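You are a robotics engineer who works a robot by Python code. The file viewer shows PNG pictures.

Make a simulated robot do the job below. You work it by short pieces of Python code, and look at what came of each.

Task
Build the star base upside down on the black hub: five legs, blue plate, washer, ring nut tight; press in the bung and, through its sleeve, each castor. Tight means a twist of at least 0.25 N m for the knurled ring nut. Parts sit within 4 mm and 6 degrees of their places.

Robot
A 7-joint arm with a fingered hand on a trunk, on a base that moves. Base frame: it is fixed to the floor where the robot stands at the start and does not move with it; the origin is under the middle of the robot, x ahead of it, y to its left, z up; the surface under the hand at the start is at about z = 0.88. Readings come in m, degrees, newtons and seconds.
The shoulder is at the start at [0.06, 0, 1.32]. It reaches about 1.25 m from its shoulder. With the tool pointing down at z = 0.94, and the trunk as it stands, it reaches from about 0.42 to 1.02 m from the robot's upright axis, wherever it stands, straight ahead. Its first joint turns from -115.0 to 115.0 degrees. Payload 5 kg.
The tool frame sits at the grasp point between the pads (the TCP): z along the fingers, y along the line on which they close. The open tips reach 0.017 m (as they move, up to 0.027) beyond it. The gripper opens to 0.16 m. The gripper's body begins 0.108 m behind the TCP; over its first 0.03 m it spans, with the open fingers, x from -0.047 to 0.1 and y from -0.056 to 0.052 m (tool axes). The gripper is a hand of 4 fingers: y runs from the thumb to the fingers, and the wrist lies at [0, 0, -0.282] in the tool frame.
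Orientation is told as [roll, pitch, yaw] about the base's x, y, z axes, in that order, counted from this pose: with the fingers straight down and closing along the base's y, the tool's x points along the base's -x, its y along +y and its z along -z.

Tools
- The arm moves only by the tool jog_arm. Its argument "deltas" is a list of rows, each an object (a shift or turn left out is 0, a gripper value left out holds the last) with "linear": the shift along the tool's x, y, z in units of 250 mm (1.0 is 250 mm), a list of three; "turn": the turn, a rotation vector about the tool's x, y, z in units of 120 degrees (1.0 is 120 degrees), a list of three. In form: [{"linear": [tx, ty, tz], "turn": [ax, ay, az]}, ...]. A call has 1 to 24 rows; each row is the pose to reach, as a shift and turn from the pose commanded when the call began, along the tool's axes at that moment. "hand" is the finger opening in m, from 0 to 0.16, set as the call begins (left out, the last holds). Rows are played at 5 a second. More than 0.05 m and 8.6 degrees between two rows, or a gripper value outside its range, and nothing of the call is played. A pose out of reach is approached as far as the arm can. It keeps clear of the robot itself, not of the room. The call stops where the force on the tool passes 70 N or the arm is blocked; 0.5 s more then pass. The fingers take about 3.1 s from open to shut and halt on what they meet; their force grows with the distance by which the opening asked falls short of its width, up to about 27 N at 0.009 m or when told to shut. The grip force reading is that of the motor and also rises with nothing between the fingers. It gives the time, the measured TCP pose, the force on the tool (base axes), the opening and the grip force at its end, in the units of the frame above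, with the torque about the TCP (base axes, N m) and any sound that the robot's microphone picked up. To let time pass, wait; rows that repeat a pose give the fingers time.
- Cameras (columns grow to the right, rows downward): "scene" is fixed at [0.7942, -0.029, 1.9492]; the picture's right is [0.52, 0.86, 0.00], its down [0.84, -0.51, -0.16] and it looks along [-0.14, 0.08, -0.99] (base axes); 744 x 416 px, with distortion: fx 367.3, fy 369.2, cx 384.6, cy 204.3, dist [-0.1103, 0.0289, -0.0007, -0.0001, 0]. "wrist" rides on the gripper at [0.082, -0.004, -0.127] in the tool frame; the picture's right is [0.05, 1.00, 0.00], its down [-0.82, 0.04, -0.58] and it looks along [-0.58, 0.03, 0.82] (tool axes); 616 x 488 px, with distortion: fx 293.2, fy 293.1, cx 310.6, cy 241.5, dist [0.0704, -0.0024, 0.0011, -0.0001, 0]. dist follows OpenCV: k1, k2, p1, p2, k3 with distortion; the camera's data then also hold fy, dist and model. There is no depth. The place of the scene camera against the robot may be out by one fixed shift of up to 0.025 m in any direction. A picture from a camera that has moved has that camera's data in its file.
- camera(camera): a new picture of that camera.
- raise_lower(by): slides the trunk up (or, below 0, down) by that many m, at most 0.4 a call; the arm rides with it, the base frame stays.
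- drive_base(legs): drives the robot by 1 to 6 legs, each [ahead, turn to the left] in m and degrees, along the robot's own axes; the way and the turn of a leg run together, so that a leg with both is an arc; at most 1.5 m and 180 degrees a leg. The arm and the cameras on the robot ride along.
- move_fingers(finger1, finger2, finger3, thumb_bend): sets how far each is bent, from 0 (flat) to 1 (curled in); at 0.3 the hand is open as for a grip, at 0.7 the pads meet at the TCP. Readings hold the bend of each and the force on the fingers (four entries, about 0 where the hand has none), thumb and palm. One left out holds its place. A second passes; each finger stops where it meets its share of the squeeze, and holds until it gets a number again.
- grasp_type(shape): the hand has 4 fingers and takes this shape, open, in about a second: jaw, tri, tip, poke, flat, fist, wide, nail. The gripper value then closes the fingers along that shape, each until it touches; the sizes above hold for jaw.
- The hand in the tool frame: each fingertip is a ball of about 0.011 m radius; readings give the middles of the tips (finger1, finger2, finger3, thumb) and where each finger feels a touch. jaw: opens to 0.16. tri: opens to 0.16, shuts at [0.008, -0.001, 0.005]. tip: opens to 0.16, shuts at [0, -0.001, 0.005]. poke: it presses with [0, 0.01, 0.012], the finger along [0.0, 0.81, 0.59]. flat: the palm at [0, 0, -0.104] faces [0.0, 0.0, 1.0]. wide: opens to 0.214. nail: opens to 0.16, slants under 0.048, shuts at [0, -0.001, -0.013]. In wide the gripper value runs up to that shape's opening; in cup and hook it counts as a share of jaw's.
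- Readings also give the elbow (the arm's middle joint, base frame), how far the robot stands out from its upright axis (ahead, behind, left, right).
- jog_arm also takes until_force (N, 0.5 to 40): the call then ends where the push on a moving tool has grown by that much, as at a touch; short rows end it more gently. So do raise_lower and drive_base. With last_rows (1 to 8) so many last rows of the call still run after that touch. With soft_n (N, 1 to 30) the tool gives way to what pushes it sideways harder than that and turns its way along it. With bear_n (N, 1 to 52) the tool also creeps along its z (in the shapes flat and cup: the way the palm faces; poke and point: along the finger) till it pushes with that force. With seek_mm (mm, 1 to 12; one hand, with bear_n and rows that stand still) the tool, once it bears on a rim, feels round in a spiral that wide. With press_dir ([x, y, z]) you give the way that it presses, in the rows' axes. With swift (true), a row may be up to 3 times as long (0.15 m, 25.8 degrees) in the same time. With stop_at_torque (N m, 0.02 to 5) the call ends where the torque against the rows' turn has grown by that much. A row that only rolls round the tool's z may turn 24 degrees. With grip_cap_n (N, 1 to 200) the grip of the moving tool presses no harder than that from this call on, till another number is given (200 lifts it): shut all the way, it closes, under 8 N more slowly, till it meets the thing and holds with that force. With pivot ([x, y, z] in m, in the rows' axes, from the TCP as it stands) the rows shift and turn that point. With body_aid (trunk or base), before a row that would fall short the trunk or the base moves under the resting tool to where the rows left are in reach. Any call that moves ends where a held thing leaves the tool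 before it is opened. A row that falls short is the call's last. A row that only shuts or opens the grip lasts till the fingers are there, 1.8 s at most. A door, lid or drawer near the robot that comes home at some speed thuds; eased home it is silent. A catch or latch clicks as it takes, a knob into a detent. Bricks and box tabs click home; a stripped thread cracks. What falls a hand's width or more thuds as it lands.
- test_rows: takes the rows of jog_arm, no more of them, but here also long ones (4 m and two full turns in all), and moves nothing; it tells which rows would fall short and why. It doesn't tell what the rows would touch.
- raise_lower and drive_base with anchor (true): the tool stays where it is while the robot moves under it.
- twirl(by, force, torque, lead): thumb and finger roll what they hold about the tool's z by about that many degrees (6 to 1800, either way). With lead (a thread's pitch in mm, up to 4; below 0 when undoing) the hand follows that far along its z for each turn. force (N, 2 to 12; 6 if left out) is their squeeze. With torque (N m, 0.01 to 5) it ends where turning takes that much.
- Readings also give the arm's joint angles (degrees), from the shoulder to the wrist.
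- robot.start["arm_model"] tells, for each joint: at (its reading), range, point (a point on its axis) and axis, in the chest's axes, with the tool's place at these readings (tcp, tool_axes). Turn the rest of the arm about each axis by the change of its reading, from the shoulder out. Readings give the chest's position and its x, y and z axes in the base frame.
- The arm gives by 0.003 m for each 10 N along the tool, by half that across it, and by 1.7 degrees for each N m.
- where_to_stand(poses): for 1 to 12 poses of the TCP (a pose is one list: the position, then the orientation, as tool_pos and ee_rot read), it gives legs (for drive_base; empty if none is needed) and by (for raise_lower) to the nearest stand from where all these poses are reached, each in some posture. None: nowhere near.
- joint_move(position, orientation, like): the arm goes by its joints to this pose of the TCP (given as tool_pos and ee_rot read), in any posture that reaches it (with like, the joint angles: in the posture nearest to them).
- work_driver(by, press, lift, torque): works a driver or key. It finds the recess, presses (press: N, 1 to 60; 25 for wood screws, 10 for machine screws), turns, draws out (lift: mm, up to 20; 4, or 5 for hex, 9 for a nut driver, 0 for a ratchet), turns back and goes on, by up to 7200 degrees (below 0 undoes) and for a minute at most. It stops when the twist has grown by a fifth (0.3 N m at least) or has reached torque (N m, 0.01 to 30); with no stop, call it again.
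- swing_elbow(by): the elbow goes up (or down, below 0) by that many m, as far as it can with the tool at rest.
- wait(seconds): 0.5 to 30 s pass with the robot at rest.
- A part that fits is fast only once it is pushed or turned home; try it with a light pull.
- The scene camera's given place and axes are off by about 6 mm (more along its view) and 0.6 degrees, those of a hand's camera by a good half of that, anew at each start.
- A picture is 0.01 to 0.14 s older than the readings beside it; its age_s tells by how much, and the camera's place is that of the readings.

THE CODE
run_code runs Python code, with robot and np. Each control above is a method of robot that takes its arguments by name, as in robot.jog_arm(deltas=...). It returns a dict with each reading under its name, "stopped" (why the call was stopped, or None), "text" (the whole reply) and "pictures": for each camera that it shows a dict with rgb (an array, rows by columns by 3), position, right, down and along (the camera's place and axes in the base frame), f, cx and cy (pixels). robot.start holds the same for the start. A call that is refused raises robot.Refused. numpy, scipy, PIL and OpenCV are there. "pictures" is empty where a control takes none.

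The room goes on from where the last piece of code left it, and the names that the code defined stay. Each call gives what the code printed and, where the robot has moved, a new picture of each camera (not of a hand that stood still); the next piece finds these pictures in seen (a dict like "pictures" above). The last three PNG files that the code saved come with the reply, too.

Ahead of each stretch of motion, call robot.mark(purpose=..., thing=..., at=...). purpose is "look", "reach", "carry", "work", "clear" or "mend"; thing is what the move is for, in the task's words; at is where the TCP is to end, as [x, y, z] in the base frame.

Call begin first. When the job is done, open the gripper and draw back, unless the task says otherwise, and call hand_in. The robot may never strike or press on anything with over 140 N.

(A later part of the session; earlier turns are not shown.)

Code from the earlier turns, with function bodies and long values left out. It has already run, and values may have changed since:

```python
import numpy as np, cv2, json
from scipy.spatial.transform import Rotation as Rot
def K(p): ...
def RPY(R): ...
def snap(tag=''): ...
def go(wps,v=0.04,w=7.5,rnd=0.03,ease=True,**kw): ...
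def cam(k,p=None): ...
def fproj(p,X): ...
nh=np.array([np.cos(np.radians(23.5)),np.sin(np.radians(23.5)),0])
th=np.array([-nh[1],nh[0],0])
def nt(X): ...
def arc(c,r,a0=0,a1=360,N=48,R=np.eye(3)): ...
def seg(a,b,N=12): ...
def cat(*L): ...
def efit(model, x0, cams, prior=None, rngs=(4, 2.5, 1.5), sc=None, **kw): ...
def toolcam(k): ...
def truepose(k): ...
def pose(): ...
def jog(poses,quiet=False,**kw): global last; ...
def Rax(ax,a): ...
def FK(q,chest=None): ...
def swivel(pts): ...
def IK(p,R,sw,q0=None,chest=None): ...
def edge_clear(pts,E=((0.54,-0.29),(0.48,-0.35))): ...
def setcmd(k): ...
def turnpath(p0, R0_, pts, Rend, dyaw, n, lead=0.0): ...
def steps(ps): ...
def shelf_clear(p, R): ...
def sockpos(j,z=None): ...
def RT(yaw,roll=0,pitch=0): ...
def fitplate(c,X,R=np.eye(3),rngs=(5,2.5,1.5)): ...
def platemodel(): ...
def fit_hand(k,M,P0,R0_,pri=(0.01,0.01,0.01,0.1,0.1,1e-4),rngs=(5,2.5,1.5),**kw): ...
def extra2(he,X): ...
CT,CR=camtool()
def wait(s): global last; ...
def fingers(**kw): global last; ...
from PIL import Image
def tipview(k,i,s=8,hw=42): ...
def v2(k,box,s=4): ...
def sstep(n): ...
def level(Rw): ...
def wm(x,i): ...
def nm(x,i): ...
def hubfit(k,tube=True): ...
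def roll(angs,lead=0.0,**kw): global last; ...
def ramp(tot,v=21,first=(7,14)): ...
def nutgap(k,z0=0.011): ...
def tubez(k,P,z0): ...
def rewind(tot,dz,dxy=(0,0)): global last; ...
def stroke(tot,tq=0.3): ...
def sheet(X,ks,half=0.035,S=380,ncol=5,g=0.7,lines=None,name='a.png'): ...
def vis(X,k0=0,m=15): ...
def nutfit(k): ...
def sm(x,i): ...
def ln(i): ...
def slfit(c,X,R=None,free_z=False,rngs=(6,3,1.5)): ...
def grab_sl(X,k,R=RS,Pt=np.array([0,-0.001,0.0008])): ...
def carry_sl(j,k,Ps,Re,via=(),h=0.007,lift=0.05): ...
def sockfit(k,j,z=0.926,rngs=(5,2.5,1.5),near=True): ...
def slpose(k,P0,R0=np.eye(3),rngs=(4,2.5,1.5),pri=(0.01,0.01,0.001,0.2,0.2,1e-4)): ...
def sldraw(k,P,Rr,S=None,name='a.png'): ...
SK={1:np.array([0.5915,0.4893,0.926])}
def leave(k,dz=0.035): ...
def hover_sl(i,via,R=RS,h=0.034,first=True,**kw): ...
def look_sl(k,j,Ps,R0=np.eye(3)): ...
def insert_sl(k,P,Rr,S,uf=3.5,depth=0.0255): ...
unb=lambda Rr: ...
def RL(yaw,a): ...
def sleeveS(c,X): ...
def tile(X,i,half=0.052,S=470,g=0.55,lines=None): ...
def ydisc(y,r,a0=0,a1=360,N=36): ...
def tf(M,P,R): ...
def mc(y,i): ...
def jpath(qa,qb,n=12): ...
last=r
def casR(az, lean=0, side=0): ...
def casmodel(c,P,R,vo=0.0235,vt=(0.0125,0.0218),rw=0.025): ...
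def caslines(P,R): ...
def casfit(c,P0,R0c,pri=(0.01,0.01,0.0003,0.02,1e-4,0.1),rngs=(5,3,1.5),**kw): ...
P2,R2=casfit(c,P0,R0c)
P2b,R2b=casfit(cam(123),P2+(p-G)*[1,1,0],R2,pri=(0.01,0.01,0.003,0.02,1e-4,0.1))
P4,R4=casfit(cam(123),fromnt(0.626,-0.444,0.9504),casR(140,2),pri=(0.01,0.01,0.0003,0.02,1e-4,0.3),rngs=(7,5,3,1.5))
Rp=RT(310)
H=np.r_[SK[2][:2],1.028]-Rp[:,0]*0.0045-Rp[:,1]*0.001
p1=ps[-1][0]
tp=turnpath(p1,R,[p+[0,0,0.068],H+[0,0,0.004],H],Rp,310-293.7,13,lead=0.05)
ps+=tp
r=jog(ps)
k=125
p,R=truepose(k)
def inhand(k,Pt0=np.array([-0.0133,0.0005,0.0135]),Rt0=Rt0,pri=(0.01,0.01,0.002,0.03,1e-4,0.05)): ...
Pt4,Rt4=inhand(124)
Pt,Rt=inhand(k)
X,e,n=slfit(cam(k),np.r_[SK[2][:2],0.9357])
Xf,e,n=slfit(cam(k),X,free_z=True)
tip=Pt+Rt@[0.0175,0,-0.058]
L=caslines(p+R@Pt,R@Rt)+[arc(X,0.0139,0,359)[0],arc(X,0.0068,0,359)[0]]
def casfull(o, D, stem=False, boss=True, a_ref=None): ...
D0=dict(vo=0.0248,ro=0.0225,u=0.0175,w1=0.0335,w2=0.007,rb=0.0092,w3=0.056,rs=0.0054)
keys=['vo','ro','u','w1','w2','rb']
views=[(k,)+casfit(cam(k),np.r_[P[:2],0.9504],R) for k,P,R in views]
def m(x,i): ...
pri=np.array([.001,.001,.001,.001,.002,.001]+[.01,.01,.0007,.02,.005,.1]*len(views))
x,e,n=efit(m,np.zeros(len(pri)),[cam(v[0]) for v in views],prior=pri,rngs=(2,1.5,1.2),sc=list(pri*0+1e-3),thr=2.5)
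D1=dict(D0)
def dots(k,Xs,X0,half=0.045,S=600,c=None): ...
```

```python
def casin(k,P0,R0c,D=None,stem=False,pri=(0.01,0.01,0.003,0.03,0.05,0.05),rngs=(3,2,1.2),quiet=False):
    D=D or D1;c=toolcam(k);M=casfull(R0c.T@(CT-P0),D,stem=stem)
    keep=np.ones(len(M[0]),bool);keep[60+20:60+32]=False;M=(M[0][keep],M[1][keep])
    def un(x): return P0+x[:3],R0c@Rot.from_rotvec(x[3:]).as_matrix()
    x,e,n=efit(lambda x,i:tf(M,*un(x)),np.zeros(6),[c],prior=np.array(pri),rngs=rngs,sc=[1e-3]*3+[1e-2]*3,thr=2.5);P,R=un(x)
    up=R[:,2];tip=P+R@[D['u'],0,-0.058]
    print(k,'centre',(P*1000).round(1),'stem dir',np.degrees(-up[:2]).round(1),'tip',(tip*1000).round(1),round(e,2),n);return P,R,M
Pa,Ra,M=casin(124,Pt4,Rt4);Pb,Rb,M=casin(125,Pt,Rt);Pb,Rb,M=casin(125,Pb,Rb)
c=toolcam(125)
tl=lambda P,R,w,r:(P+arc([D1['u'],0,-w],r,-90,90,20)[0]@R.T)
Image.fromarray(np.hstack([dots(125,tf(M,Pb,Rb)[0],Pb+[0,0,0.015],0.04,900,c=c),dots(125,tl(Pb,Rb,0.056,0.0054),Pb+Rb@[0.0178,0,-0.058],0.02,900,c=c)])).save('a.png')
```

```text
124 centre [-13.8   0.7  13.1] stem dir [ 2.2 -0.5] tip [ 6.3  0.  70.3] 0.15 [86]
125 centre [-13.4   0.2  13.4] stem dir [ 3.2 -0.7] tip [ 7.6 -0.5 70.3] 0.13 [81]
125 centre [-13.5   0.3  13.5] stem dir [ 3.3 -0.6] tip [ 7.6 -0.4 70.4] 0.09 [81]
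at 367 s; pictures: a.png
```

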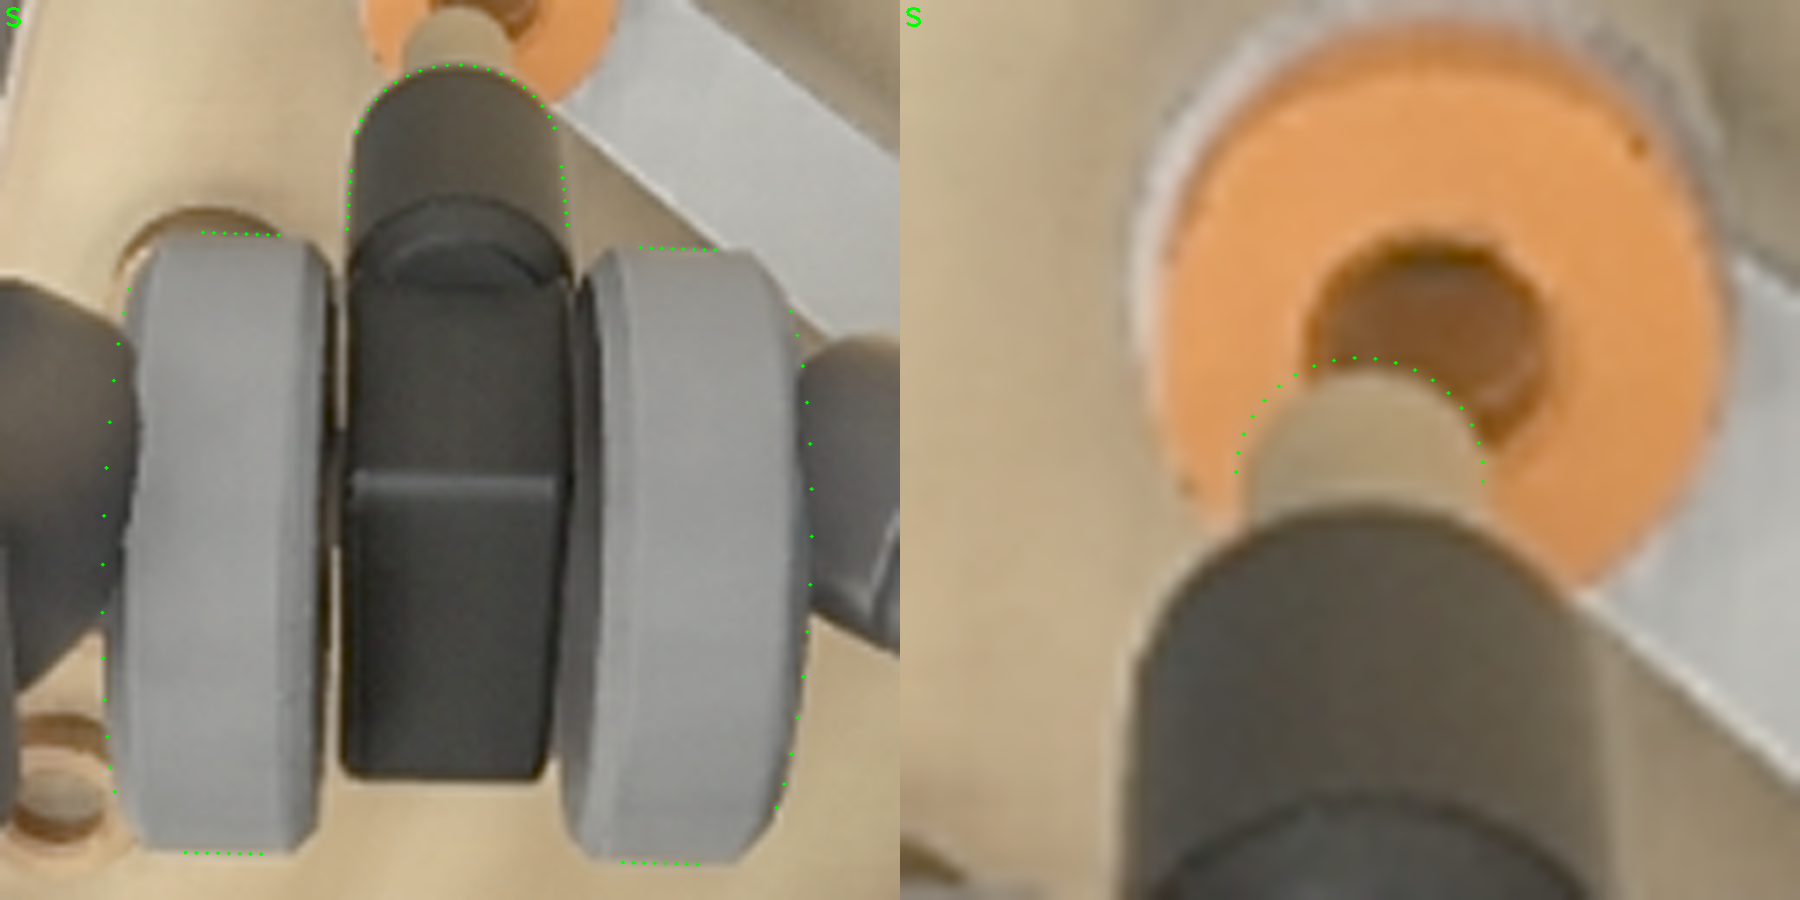

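```python
def upright(R,d):
    v=R@d;v=v/np.linalg.norm(v);ax=np.cross(v,[0,0,-1.]);return Rot.from_rotvec(ax/max(np.linalg.norm(ax),1e-9)*np.arcsin(np.linalg.norm(ax))).as_matrix()@R
setcmd(125);p,R=pose()
tipt=Pb+Rb@[D1['u']-0.0002,0,-0.058];Rn=upright(R,-Rb[:,2]);print(RPY(Rn))
XS=X.copy()
at=lambda h:XS+[0,0,h]-Rn@tipt
robot.mark(purpose='carry',thing='castor',at=[float(a) for a in at(-0.0247)])
r=go([(at(0.012),Rn),(at(0.004),Rn)],v=0.01,w=2)
snap('C2 above j2')
Pb2,Rb2,M=casin(126,Pb,Rb);p,R=truepose(126);X2,e,n=slfit(cam(126),XS);print(X2,e,n)
tip=p+R@(Pb2+Rb2@[D1['u']-0.0002,0,-0.058]);print('tip-sleeve',((tip-X2)*1000).round(1),'tool',(R.T@(tip-X2)*1000).round(1))
Image.fromarray(tile(X2,126,0.025,800,0.7,[arc(X2,0.0139,0,359)[0]])).save('a.png')
```

```text
[  0.6145  -3.2652 -50.0538]
t=368.4 tool_pos=[0.4568, 0.2517, 1.0082] ee_rot=[0.7, -3.3, -50.0] wrist_force=[0.1, 0.2, -0.6] wrist_torque=[0.04, 0.0, 0.0] width=0.0425 grip_force=26.9 finger forces=[0.1, 24.1, 0.0, 0.0, 24.0, 0.0] STOP: None
   ['touch: [-, [0.0002, 0.0246, 0.0039], -, [-0.0002, -0.0253, 0.0031]]', 'joint angles: [-66.0, 38.2, -36.4, 132.8, 53.9, 22.7, -55.5]', "joints allow a turn about the tool's z of: [240.0, -230.0]", 'stops so far: 1']
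   err mm [ 1.4  2.8 -2.3]
pic 126 C2 above j2
126 centre [-13.5   0.3  13.7] stem dir [ 3.3 -0.6] tip [ 7.5 -0.5 70.6] 0.08 [80]
[0.4534 0.2522 0.9357] 0.21 [41]
tip-sleeve [ 0.6 -0.4  2.1] tool [-0.8  0.3 -2.1]
at 368 s; pictures: scene, wrist, a.png
```

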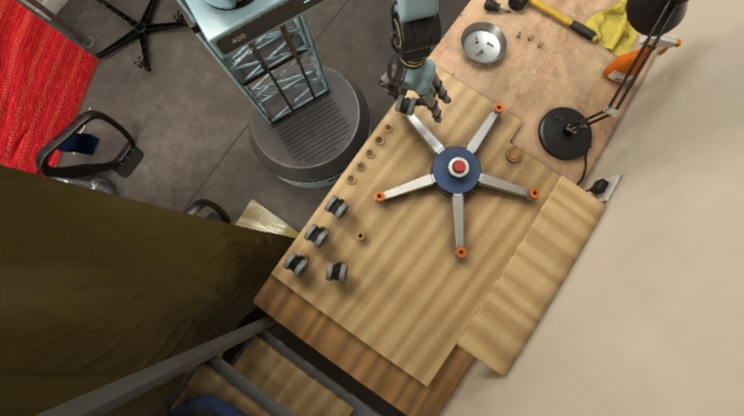

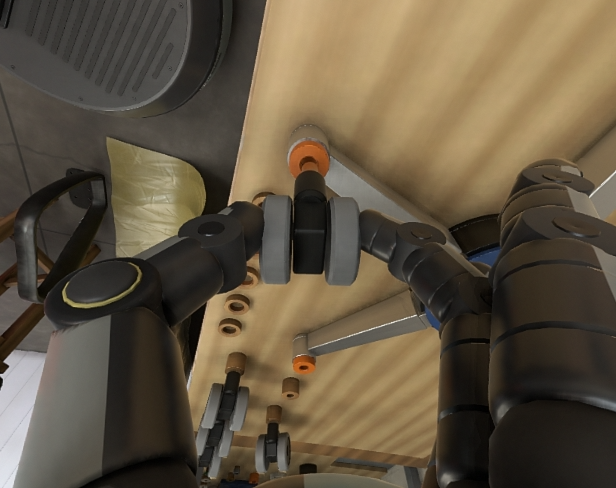

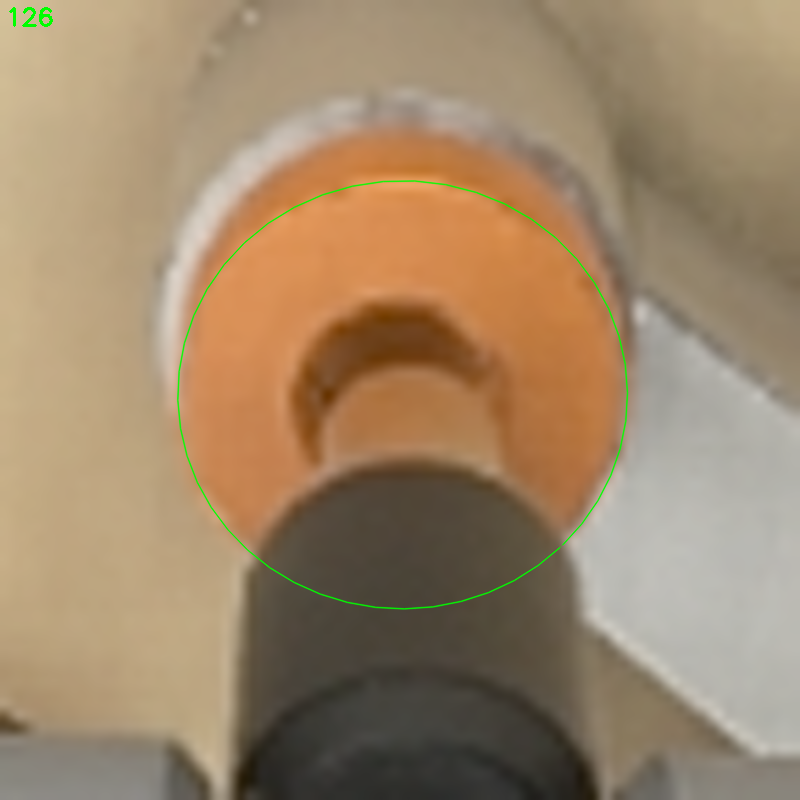

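```python
setcmd(126);p,R=pose()
p0=p+R[:,0]*0.0008-R[:,1]*0.0005;p0[2]=p[2]
robot.mark(purpose='work',thing='castor',at=[float(a) for a in p0-[0,0,0.027]])
ps=[(p0-[0,0,d],R) for d in np.r_[0.0005,np.arange(0.003,0.0301,0.003)]]
r=jog(ps,until_force=7);print(r['fingertips']);snap('C2 in')
def casrep(k,P,Rr,XS):
    P,Rr,M=casin(k,P,Rr);p,R=truepose(k);C=p+R@P;print('   wheel centre',C.round(4),'stem lean',np.degrees((R@Rr)[:2,2]).round(1),'tcp',p.round(4));return P,Rr
Pc,Rc_=casrep(127,Pb2,Rb2,XS)
Image.fromarray(tile(X2,127,0.035,800,0.7,[arc(X2,0.0139,0,359)[0]])).save('a.png')
```

```text
t=371.4 tool_pos=[0.4566, 0.2508, 0.9851] ee_rot=[0.5, -3.4, -50.0] wrist_force=[0.1, -0.4, -0.8] wrist_torque=[-0.02, 0.04, 0.0] width=0.0425 grip_force=27.1 finger forces=[0.0, 24.4, 0.0, 0.1, 24.6, 0.1] STOP: stopped in row 11: the force on the tool changed by as much as was asked; the commanded pose now lies on the row's line, as far along as the tool got
   ['touch: [-, [0.0005, 0.0251, 0.0043], -, [0.0005, -0.0252, 0.0029]]', 'joint angles: [-62.0, 40.1, -31.5, 132.5, 57.0, 19.6, -58.3]', "joints allow a turn about the tool's z of: [250.0, -230.0]", 'heard: snap', 'stops so far: 1', "stopped in row 11: the force on the tool changed by as much as was asked; the commanded pose now lies on the row's line, as far along as the tool got"]
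   err mm [1.8 1.4 6.4]
[[0.0299, 0.1023, 0.0012], [-0.0005, 0.0302, 0.0038], [-0.0298, 0.094, 0.0045], [0.0005, -0.0323, 0.0027]]
pic 127 C2 in
127 centre [-13.5   0.5  13.6] stem dir [ 3.5 -0.3] tip [ 7.8 -0.1 70.4] 0.16 [82]
   wheel centre [0.4658 0.2381 0.9701] stem lean [-0.2 -0.2] tcp [0.4561 0.2487 0.9829]
at 371 s; pictures: scene, wrist, a.png
```

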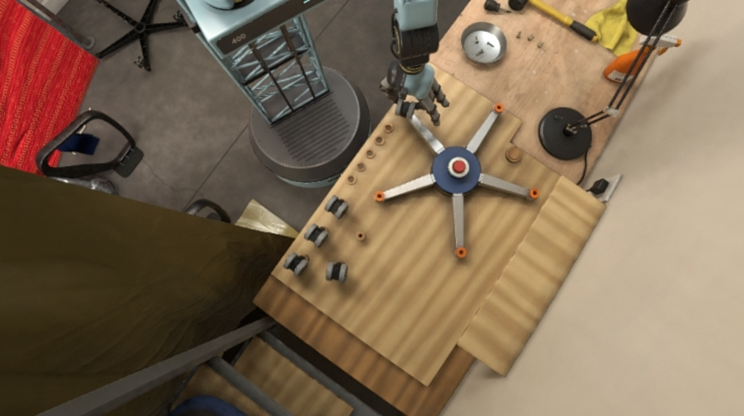

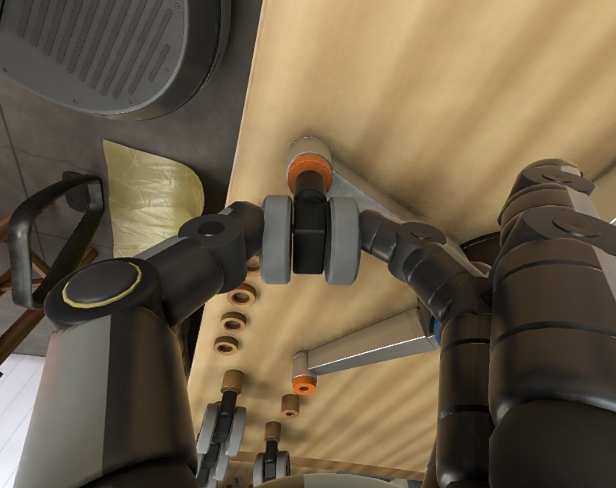

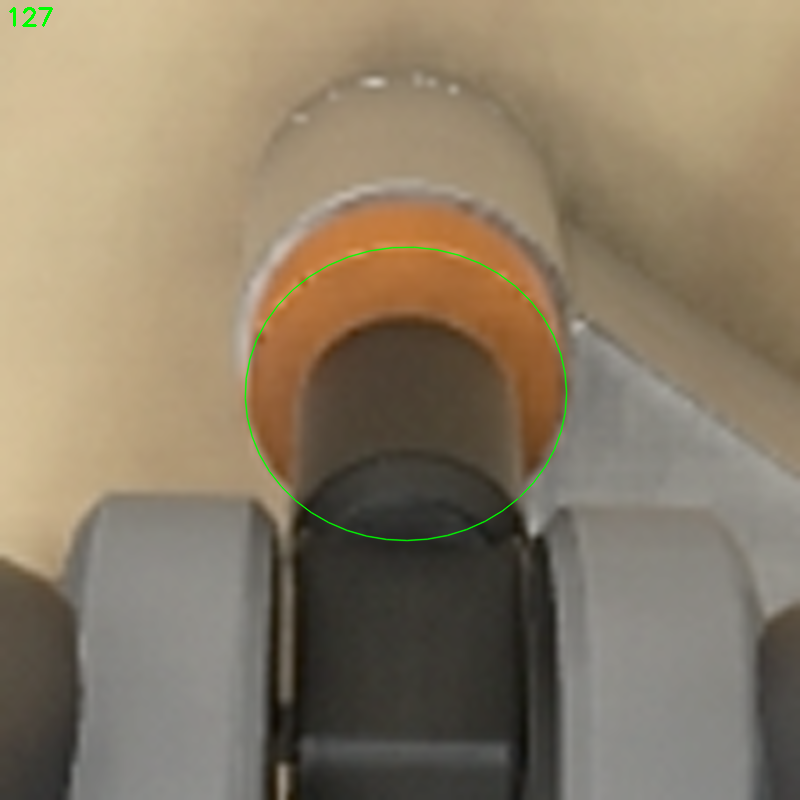

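```python
setcmd(127);p,R=pose()
robot.mark(purpose='work',thing='castor',at=[float(a) for a in p-[0,0,0.002]])
r=jog([(p-[0,0,d],R) for d in np.arange(0.0012,0.0121,0.0012)],until_force=16);print(r['fingertips']);snap('C2 pressed')
Pc,Rc_=casrep(128,Pc,Rc_,XS)
Image.fromarray(np.hstack([tile(X2,k,0.035,800,0.7,[arc(X2,0.0139,0,359)[0]]) for k in(127,128)])).save('a.png')
```

```text
t=373.2 tool_pos=[0.4565, 0.2507, 0.9848] ee_rot=[0.6, -3.4, -50.0] wrist_force=[1.3, -0.2, 3.5] wrist_torque=[-0.03, 0.03, -0.03] width=0.0425 grip_force=26.9 finger forces=[0.0, 25.9, 0.0, 0.0, 26.0, 0.0] STOP: stopped in row 7: the force on the tool changed by as much as was asked; the commanded pose now lies on the row's line, as far along as the tool got
   ['touch: [-, [0.0, 0.0249, 0.0047], -, [0.0, -0.0246, 0.0029]]', 'joint angles: [-61.8, 40.1, -31.3, 132.5, 56.9, 19.4, -58.2]', "joints allow a turn about the tool's z of: [250.0, -230.0]", 'stops so far: 1', "stopped in row 7: the force on the tool changed by as much as was asked; the commanded pose now lies on the row's line, as far along as the tool got"]
   err mm [ 0.4  2.  13.9]
[[0.0299, 0.1023, 0.0012], [-0.0005, 0.0302, 0.0038], [-0.0298, 0.094, 0.0045], [0.0005, -0.0323, 0.0027]]
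pic 128 C2 pressed
128 centre [-13.6   0.7  13.4] stem dir [ 3.4 -0.4] tip [ 7.7  0.  70.2] 0.1 [80]
   wheel centre [0.4657 0.2382 0.9702] stem lean [-0.2 -0.1] tcp [0.4559 0.2486 0.9827]
at 373 s; pictures: scene, wrist, a.png
```

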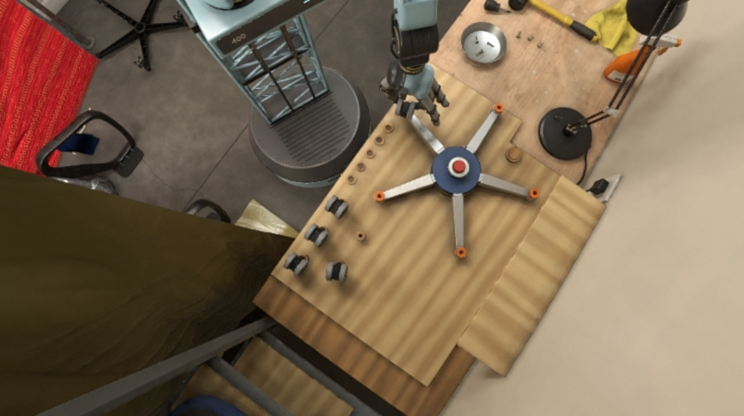

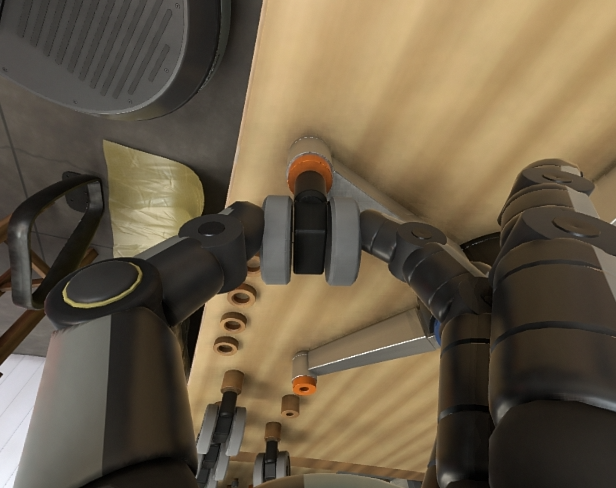

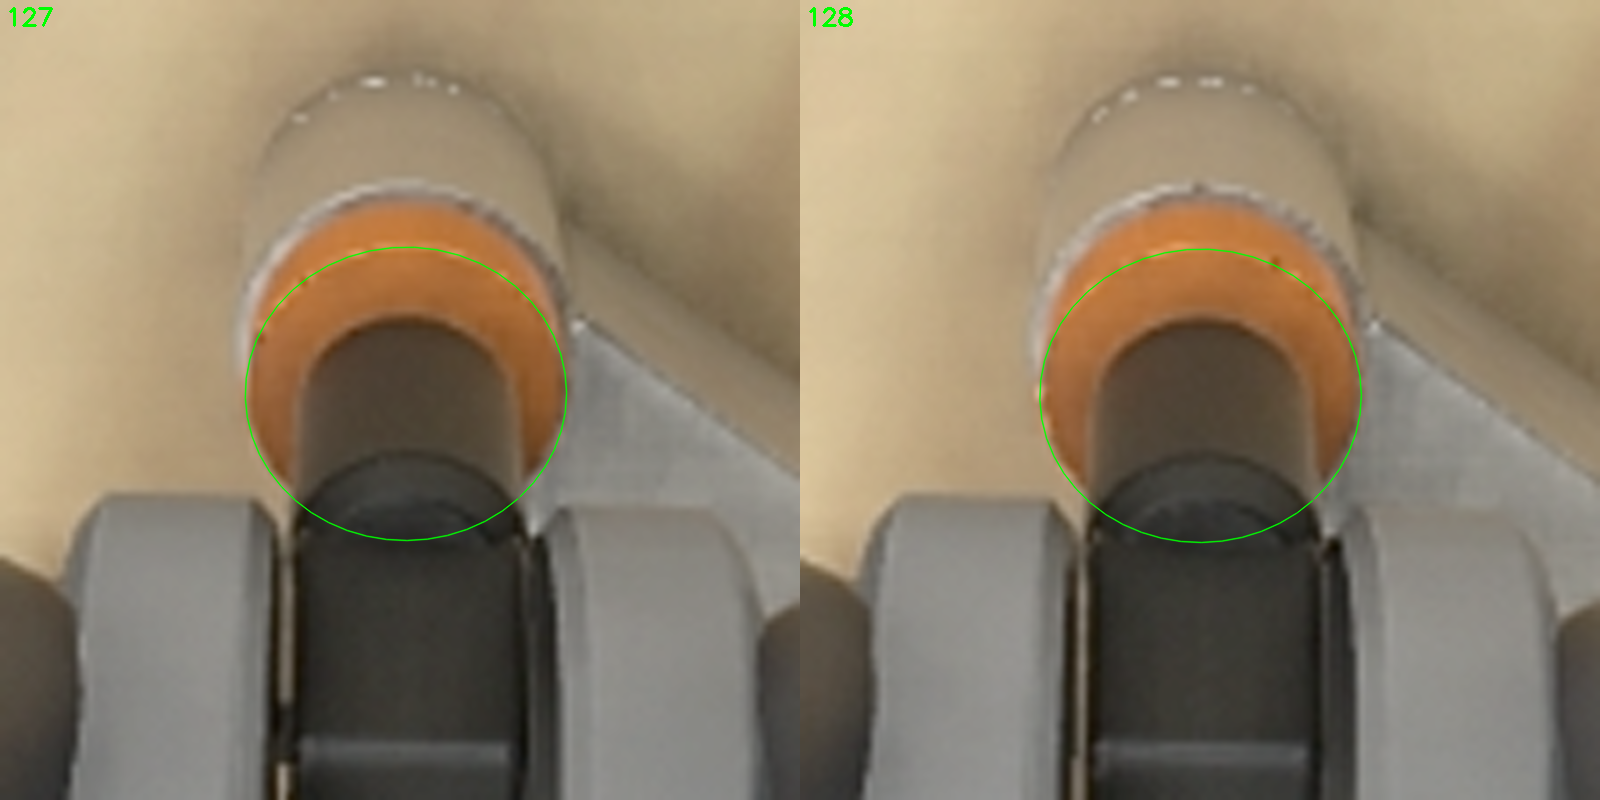

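```python
setcmd(128);p,R=pose()
robot.mark(purpose='work',thing='castor',at=[float(a) for a in p])
r=jog([(p+[0,0,d],R) for d in (0.001,0.002,0.003,0.0036,0.0036,0.0036)]);print(r['text'][-400:]);snap('C2 pulled')
Pc,Rc_=casrep(129,Pc,Rc_,XS)
Image.fromarray(np.hstack([tile(X2,k,0.035,800,0.7,[arc(X2,0.0139,0,359)[0]]) for k in(128,129)])).save('a.png')
```

```text
t=374.4 tool_pos=[0.4564, 0.2504, 0.9856] ee_rot=[0.6, -3.4, -50.0] wrist_force=[2.3, 1.2, -7.6] wrist_torque=[0.05, -0.02, -0.01] width=0.0423 grip_force=27.2 finger forces=[0.1, 25.0, 0.0, 0.0, 22.8, 0.0] STOP: None
   ['mean force: [1.61, 1.83, -7.75]', 'touch: [-, [-0.0003, 0.0247, 0.0061], -, [0.0004, -0.0251, 0.0027]]', 'joint angles: [-61.7, 39.9, -31.2, 132.7, 56.9, 19.3, -58.3]', "joints allow a turn about the tool's z of: [250.0, -230.0]", 'stops so far: 1']
   err mm [ 0.5  1.8 -0.7]
-61.7, 39.9, -31.2, 132.7, 56.9, 19.3, -58.3]
elbow: [0.2445, 0.2958, 1.6838]
joints allow a turn about the tool's z of: [250.0, -230.0]
trunk travel left (down, up): [-0.679, 0.311]
robot x, y, heading: [-0.0018, 0.0015, 0.1]
stands out: [0.564, 0.31, 0.384, 0.35]
chest position: [0.0003, 0.0005, 1.3229]
chest axes: [[1.0, 0.0, -0.0004], [0.0, 1.0, -0.0005], [0.0004, 0.0005, 1.0]]
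stops so far: 1
pic 129 C2 pulled
129 centre [-13.7   0.9  14.2] stem dir [ 4.  -0.7] tip [ 8.1 -0.  70.8] 0.16 [83]
   wheel centre [0.465  0.2392 0.9711] stem lean [ 0.4 -0.5] tcp [0.4548 0.2496 0.9845]
at 374 s; pictures: scene, wrist, a.png
```

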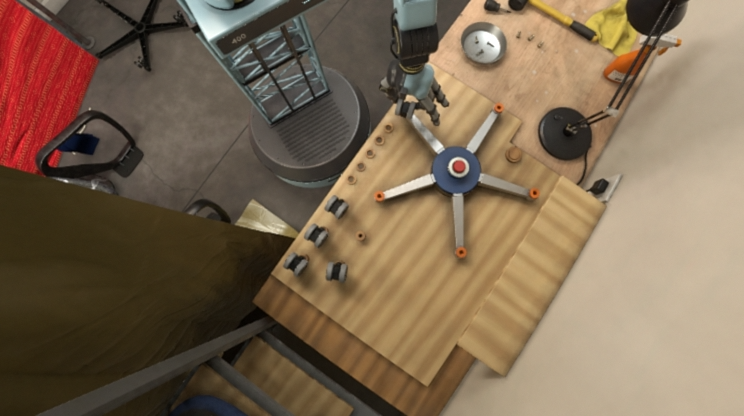

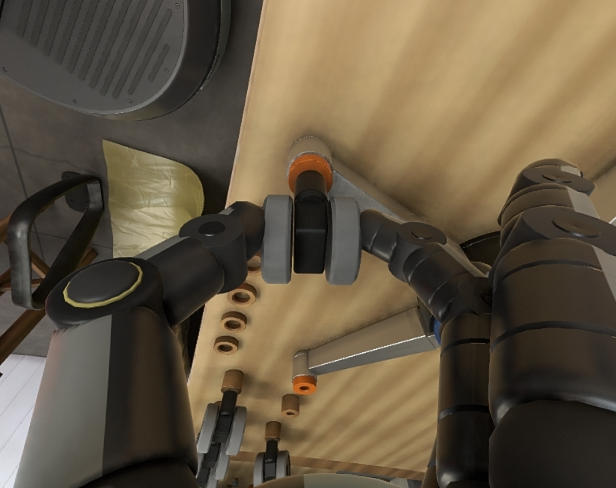

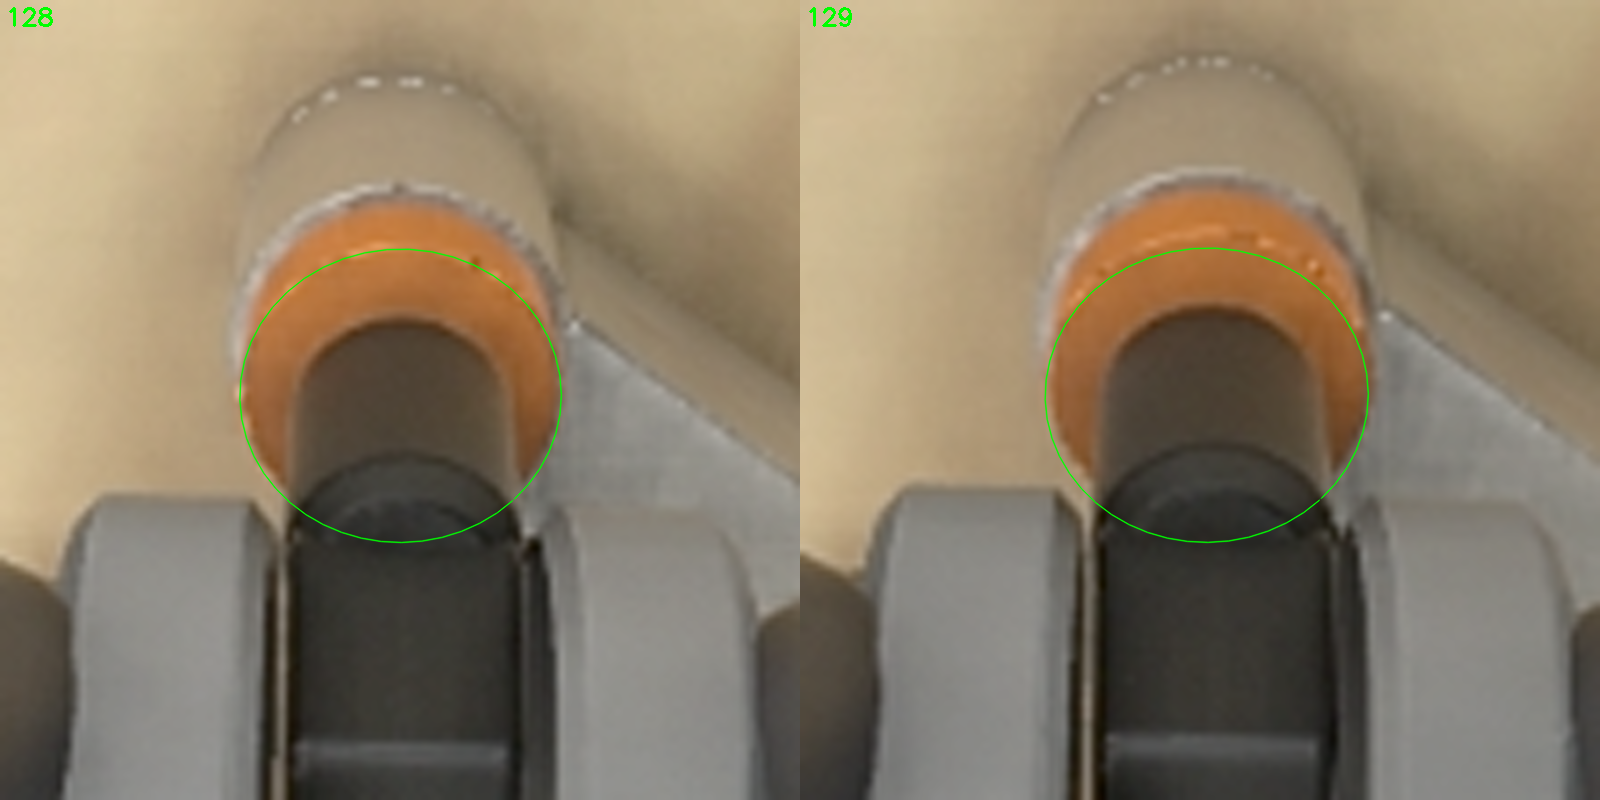

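```python
print(swivel(FK(last['joint angles'])[2]))
P4,R4=views[3][1],views[3][2];print(P4,np.degrees(np.arctan2(R4[1,0],R4[0,0])))
Rg=RT(319.8);G=P4+R4@np.array([0.013,0,0]);G[2]=0.9632;G=G-Rg[:,1]*0.0004
for sw in(-10,0,10,20,30):
    for dz in(0,0.06):
        q,e=IK(G+[0,0,dz],Rg,sw,q0=[-27,50,-44,107,49,44,-68]);print(sw,dz,np.round(q),round(e,2),round(edge_clear(FK(q)[2])[0],3))
```

```text
19.566790192384627
[ 0.7516 -0.1564  0.9496] 139.91874000328906
-10 0 [ 22.  51.  13.  97. -18.  34. -48.] 0.0 0.145
-10 0.06 [ 22.  46.  14.  98. -16.  38. -50.] 0.0 0.148
0 0 [ 12.  50.  -0.  97.  -0.  33. -62.] 0.0 0.181
0 0.06 [ 12.  45.  -0.  98.  -0.  37. -62.] 0.0 0.181
10 0 [  3.  51. -13.  97.  18.  34. -76.] 0.0 0.211
10 0.06 [  2.  46. -14.  98.  16.  38. -75.] 0.0 0.209
20 0 [ -6.  53. -25.  97.  34.  37. -88.] 0.0 0.23
20 0.06 [ -7.  48. -27.  98.  31.  42. -86.] 0.0 0.227
30 0 [-13.  57. -36.  97.  47.  42. -97.] 0.0 0.24
30 0.06 [-15.  52. -39.  98.  44.  46. -95.] 0.0 0.238
at 374 s; pictures: none, as the robot has not moved
```

```python
def release_to(H,Rg,dyaw,n=13,zc=1.036,w=0.066,ease=0.0022,via=()):
    p,R=pose();p=p-[0,0,ease]
    robot.mark(purpose='clear',thing='castor',at=[float(p[0]),float(p[1]),zc])
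    r=jog([(p,R)],hand=w);print(r['fingertips'])
    robot.mark(purpose='reach',thing='castor',at=[float(a) for a in H])
    ps=[(p+[0,0,0.008],R)]
    ps+=turnpath(ps[-1][0],R,[np.r_[p[:2],zc+0.012]]+list(via)+[np.r_[H[:2],max(zc,H[2])],H],Rg,dyaw,n,lead=0.08);print(steps(ps),[round(a[2],3) for a,_ in ps[:5]],[round(float(np.linalg.norm(a[:2]-p[:2])),3) for a,_ in ps[:5]])
    return ps
H=G+[0,0,0.052]
ps=release_to(H,Rg,10,n=16)
assert steps(ps)[0]<0.05
r=jog(ps);snap('over C4');print(swivel(FK(last['joint angles'])[2]))
```

```text
t=375.1 tool_pos=[0.4563, 0.251, 0.9851] ee_rot=[0.6, -3.4, -50.0] wrist_force=[-1.1, -1.1, 0.1] wrist_torque=[-0.03, 0.0, -0.01] width=0.0456 grip_force=0.0 finger forces=[0.0, 0.9, 0.0, 0.0, 1.2, 0.1] STOP: None
   ['touch: [-, [-0.0003, 0.0258, 0.0064], -, [0.0005, -0.0251, 0.0043]]', 'joint angles: [-61.7, 39.9, -31.1, 132.6, 56.8, 19.2, -58.3]', "joints allow a turn about the tool's z of: [250.0, -230.0]", 'stops so far: 1']
   err mm [0.4 2.4 1. ]
[[0.0307, 0.1013, 0.0024], [0.0001, 0.0322, 0.0058], [-0.0298, 0.094, 0.0045], [0.0006, -0.0347, 0.0029]]
(np.float64(0.03999683746201653), np.float64(0.777844871411398)) [np.float64(0.992), np.float64(1.008), np.float64(1.036), np.float64(1.047), np.float64(1.046)] [0.0, 0.0, 0.004, 0.03, 0.07]
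t=379.2 tool_pos=[0.7423, -0.146, 1.0149] ee_rot=[0.4, 0.1, -40.1] wrist_force=[0.3, 0.7, 0.1] wrist_torque=[0.0, 0.03, 0.01] width=0.0655 grip_force=0.1 finger forces=[0.0, 0.1, 0.1, 0.1, 0.1, 0.0] STOP: None
   ['joint angles: [-13.3, 52.3, -36.5, 97.7, 42.7, 44.7, -94.2]', "joints allow a turn about the tool's z of: [280.0, -150.0]", 'stops so far: 1']
   err mm [ 0.9  2.3 -0.3]
pic 130 over C4
28.091213776396632
at 379 s; pictures: scene, wrist
```

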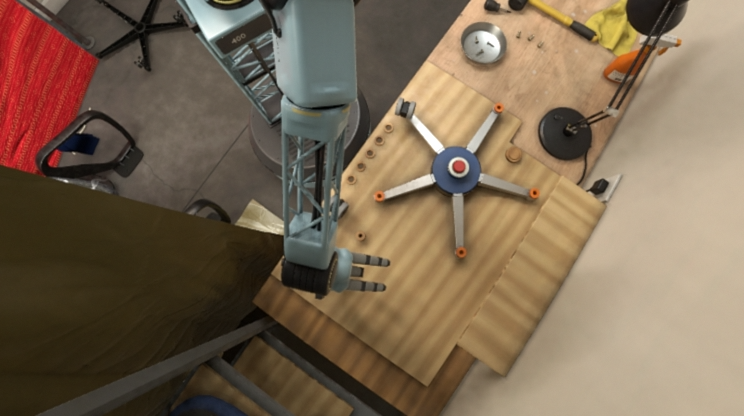

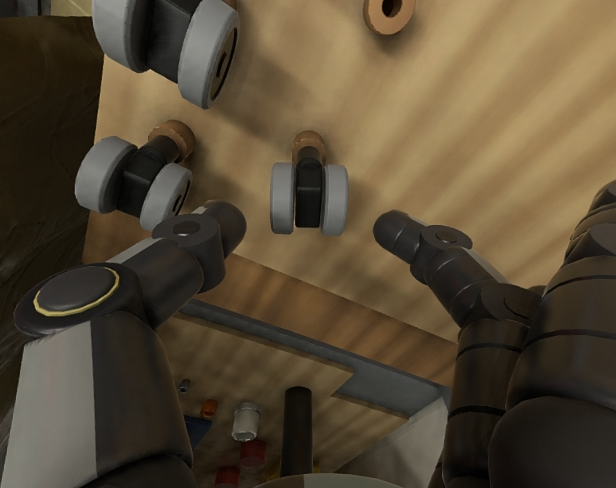

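```python
def casw(k,P0,R0c,pri=(0.01,0.01,0.0004,0.02,0.01,0.1),rngs=(5,3,2,1.2)):
    c=cam(k);M=casfull(R0c.T@(c['position']-P0),D1);keep=np.ones(len(M[0]),bool);keep[80:92]=False;M=(M[0][keep],M[1][keep])
    def un(x): return P0+x[:3],R0c@Rot.from_rotvec(x[3:]).as_matrix()
    x,e,n=efit(lambda x,i:tf(M,*un(x)),np.zeros(6),[c],prior=np.array(pri),rngs=rngs,sc=[1e-3]*3+[1e-2]*3,thr=2.5);P,R=un(x)
    az=np.degrees(np.arctan2(R[1,0],R[0,0]));print('cas',P.round(4),'nt',nt(P).round(4),'az',round(az,1),'d',(x[:3]*1000).round(1),round(e,2),n);return P,R,az,tf(M,P,R)[0]
P4,R4,az,Xs=casw(130,np.r_[P4[:2],0.950],casR(140,2))
Image.fromarray(dots(130,Xs,P4-[0,0,0.01])).save('a.png')
setcmd(130)
Rg=RT(az+180);G=P4+R4@np.array([0.013,0,0]);G[2]=0.9632;G=G-Rg[:,1]*0.0004;print(G,pose()[0])
assert np.linalg.norm((G-pose()[0])[:2])<0.006 and abs(az-140)<4
robot.mark(purpose='reach',thing='castor',at=[float(a) for a in G])
r=go([(G+[0,0,0.035],Rg),(G,Rg)],v=0.02,until_force=5)
snap('at C4');Pt,Rt,M=casin(131,Pa,Ra,rngs=(5,3,2,1.2))
```

```text
cas [ 0.7516 -0.1572  0.9491] nt [ 0.6265 -0.4439  0.9491] az 139.8 d [ 0.  -0.9 -0.9] 0.13 [85]
[ 0.7414 -0.1492  0.9632] [ 0.7401 -0.1477  1.0153]
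t=381.7 tool_pos=[0.7423, -0.1474, 0.963] ee_rot=[0.0, -0.1, -40.2] wrist_force=[-0.3, -0.2, 0.4] wrist_torque=[-0.01, 0.05, -0.02] width=0.0655 grip_force=0.1 finger forces=[0.0, 0.0, 0.0, 0.0, 0.1, 0.1] STOP: None
   ['joint angles: [-11.3, 56.2, -33.4, 96.8, 44.1, 40.9, -94.8]', "joints allow a turn about the tool's z of: [280.0, -150.0]", 'stops so far: 1']
   err mm [ 0.9  1.8 -0.2]
pic 131 at C4
131 centre [-13.1   1.4  13.9] stem dir [1.9 0.2] tip [ 6.6  1.5 71.3] 0.12 [89]
at 382 s; pictures: scene, wrist, a.png
```

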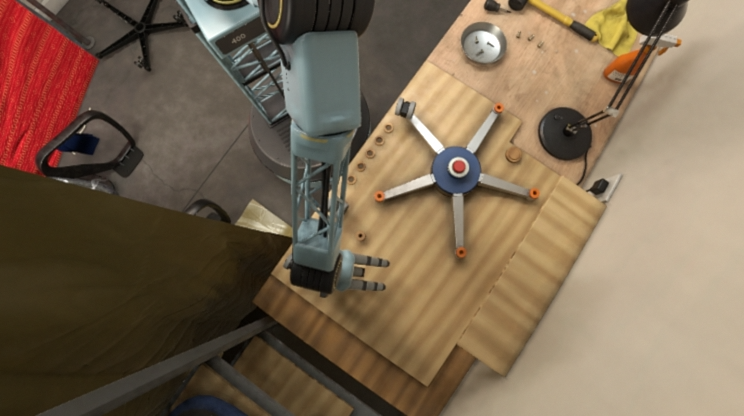

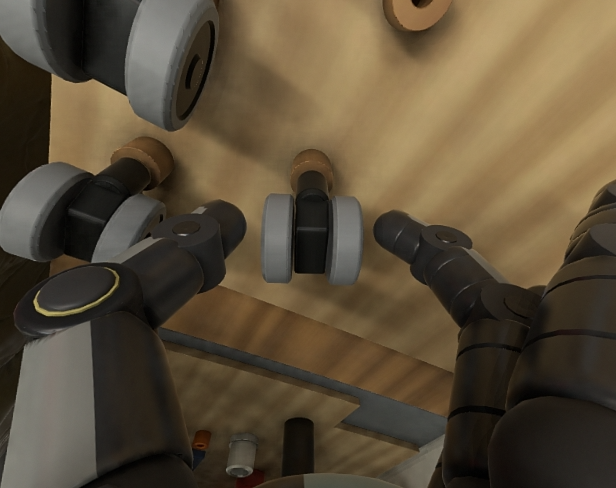

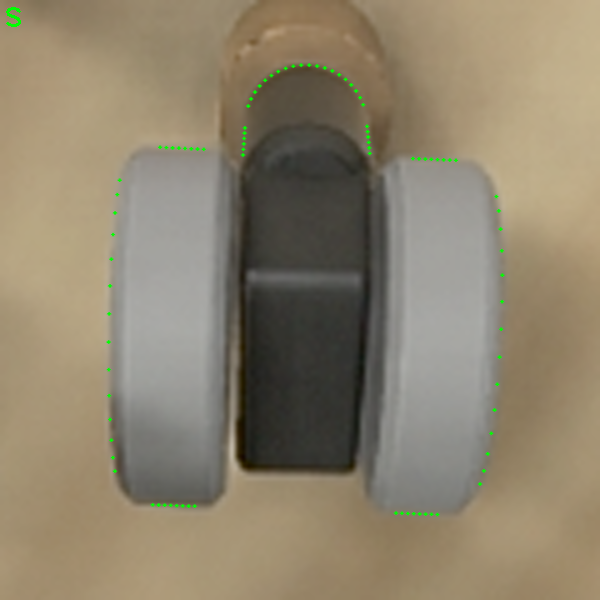

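```python
setcmd(131);p,R=pose()
r=jog([(p+R[:,1]*0.0008,R)],hand=0.0);print(r['fingertips'])
snap('C4 gripped');Pa4,Ra4,M=casin(132,Pt,Rt)
for yaw in(360,370,383.5):
    Rp=RL(yaw,3)
    for h in(0.022,0,-0.025):
        T=np.r_[SK[4][:2],0.9357+h]-Rp@tipt
        q,e=IK(T,Rp,25,q0=last['joint angles']);print(yaw,h,T.round(3),shelf_clear(T,Rp),np.round(q),round(e,2))
print(RPY(RL(310,3)))
```

```text
t=383.4 tool_pos=[0.7434, -0.1472, 0.9625] ee_rot=[0.0, -0.1, -40.2] wrist_force=[-0.4, 0.4, 0.9] wrist_torque=[0.02, 0.0, 0.02] width=0.0453 grip_force=26.4 finger forces=[0.0, 24.5, 0.0, 0.1, 24.5, 0.1] STOP: None
   ['touch: [-, [-0.0007, 0.0256, 0.0063], -, [0.0002, -0.0251, 0.0046]]', 'joint angles: [-11.3, 56.3, -33.3, 96.7, 44.1, 40.9, -94.8]', "joints allow a turn about the tool's z of: [280.0, -150.0]", 'stops so far: 1']
   err mm [ 0.2  2.3 -0.3]
[[0.0302, 0.1113, -0.0045], [-0.0001, 0.0318, 0.0064], [-0.0294, 0.1103, -0.0026], [-0.0004, -0.035, 0.0041]]
pic 132 C4 gripped
132 centre [-13.2   0.5  13.1] stem dir [1.9 0.1] tip [ 6.6  0.4 70.4] 0.18 [90]
360 0.022 [0.888 0.161 1.028] 0.005861968150843411 [-27.  60. -29.  72.  31.  53. -97.] 0.0
360 0 [0.888 0.161 1.006] 0.011559733078547105 [-27.  62. -29.  72.  32.  51. -98.] 0.0
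360 -0.025 [0.888 0.161 0.981] 0.011508274297998389 [-27.  64. -28.  71.  33.  50. -98.] 0.0
370 0.022 [0.887 0.161 1.028] 0.015781930995812987 [ -27.   60.  -29.   72.   32.   53. -108.] 0.0
370 0 [0.887 0.161 1.006] 0.019339915630566733 [ -27.   62.  -29.   72.   33.   51. -108.] 0.0
370 -0.025 [0.887 0.161 0.981] 0.0180185998854564 [ -26.   63.  -28.   72.   33.   50. -109.] 0.0
383.5 0.022 [0.887 0.162 1.028] 0.032124736499408786 [ -27.   60.  -29.   72.   33.   53. -122.] 0.0
383.5 0 [0.887 0.162 1.006] 0.03232252591128791 [ -27.   62.  -29.   72.   33.   52. -122.] 0.0
383.5 -0.025 [0.887 0.162 0.981] 0.029634008182000238 [ -26.   64.  -28.   72.   34.   50. -123.] 0.0
[ -0.  -3. -50.]
at 383 s; pictures: scene, wrist
```

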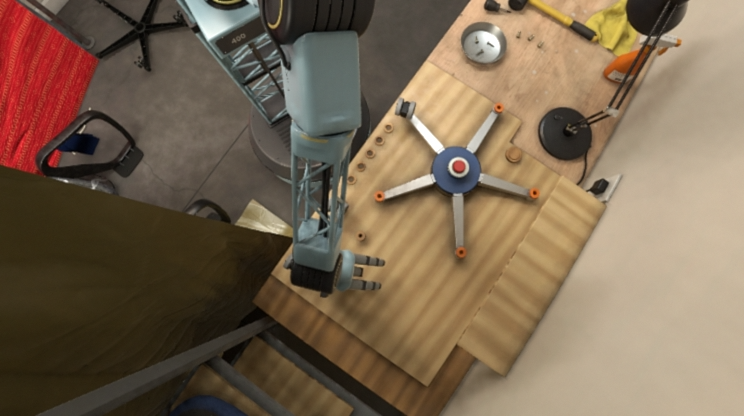

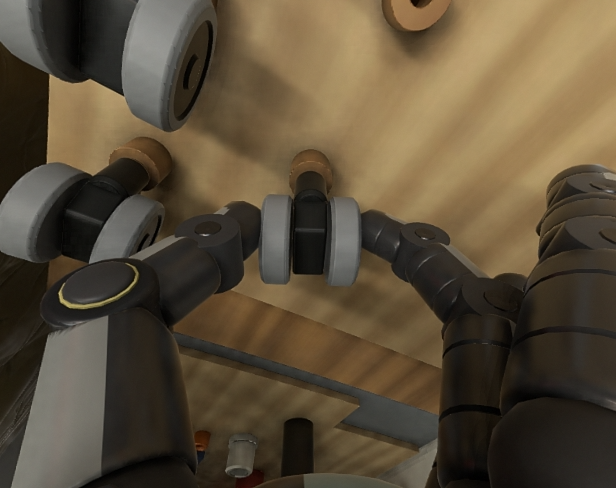

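```python
p,R=pose();Rp=RL(383.5,2.8)
H=np.r_[SK[4][:2],0.9357+0.02]-Rp@np.array([0.0072,0.0,0.0704])
robot.mark(purpose='carry',thing='castor',at=[float(a) for a in H-[0,0,0.044]])
ps=[(p+[0,0,d],R) for d in(0.005,0.014,0.026)]
ps+=turnpath(ps[-1][0],R,[p+[0,0,0.066],H+[0,0,0.004]-nh*0.03-th*0.02,H],Rp,383.5-319.8,14,lead=0.05);print(steps(ps))
cl=[round(shelf_clear(a,b),3) for a,b in ps];print(cl);assert min(cl)>0.025
r=jog(ps);snap('C4 over j4')
def align(k,P,Rr,j,X0=None):
    P,Rr,M=casin(k,P,Rr);P,Rr,M=casin(k,P,Rr)
    p,R=truepose(k);X,e,n=slfit(cam(k),np.r_[SK[j][:2],0.9357] if X0 is None else X0);print('sleeve',X.round(4),e,n)
    tt=P+Rr@[D1['u']-0.0002,0,-0.058];tip=p+R@tt;print('tip-sleeve',((tip-X)*1000).round(1),'tool',(R.T@(tip-X)*1000).round(1),'lean',np.degrees((R@Rr)[:2,2]).round(1))
    Xs=np.vstack([p+tf(M,P,Rr)[0]@R.T,arc(X,0.0139,N=40)[0],arc(X,0.0062,N=20)[0],p+tl(P,Rr,0.0555,0.0052)@R.T])
    Image.fromarray(np.hstack([dots(k,Xs,p+R@(P+Rr@[0.005,0,-0.02]),0.05,800),dots(k,Xs,tip,0.025,800)])).save('a.png')
    return P,Rr,X,tt
Pb,Rb,XS,tipt=align(133,Pa4,Ra4,4)
```

```text
(np.float64(0.03189816843285402), np.float64(5.40867659853679))
[0.253, 0.251, 0.249, 0.247, 0.239, 0.222, 0.2, 0.18, 0.159, 0.14, 0.123, 0.104, 0.087, 0.07, 0.054, 0.039, 0.032]
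t=387.3 tool_pos=[0.8875, 0.1624, 1.0261] ee_rot=[-0.1, -2.5, 23.3] wrist_force=[1.1, 0.0, -0.2] wrist_torque=[-0.05, 0.04, 0.0] width=0.0428 grip_force=27.0 finger forces=[0.0, 23.2, 0.1, 0.0, 23.2, 0.0] STOP: None
   ['touch: [-, [0.0, 0.0242, 0.0048], -, [-0.0001, -0.0264, 0.0025]]', 'joint angles: [-23.9, 59.2, -23.5, 71.4, 26.4, 52.0, -118.0]', "joints allow a turn about the tool's z of: [310.0, -100.0]", 'stops so far: 1']
   err mm [ 0.2  0.8 -0.3]
pic 133 C4 over j4
133 centre [-13.1  -0.   13.1] stem dir [2.7 0. ] tip [ 7.5 -0.1 70.2] 0.08 [85]
133 centre [-13.1  -0.   13.1] stem dir [ 2.7 -0. ] tip [ 7.5 -0.1 70.2] 0.08 [85]
sleeve [0.8843 0.1605 0.9357] 0.26 [43]
tip-sleeve [-0.4  0.6 19.3] tool [ -0.7   0.7 -19.3] lean [0.2 0.2]
at 387 s; pictures: scene, wrist, a.png
```

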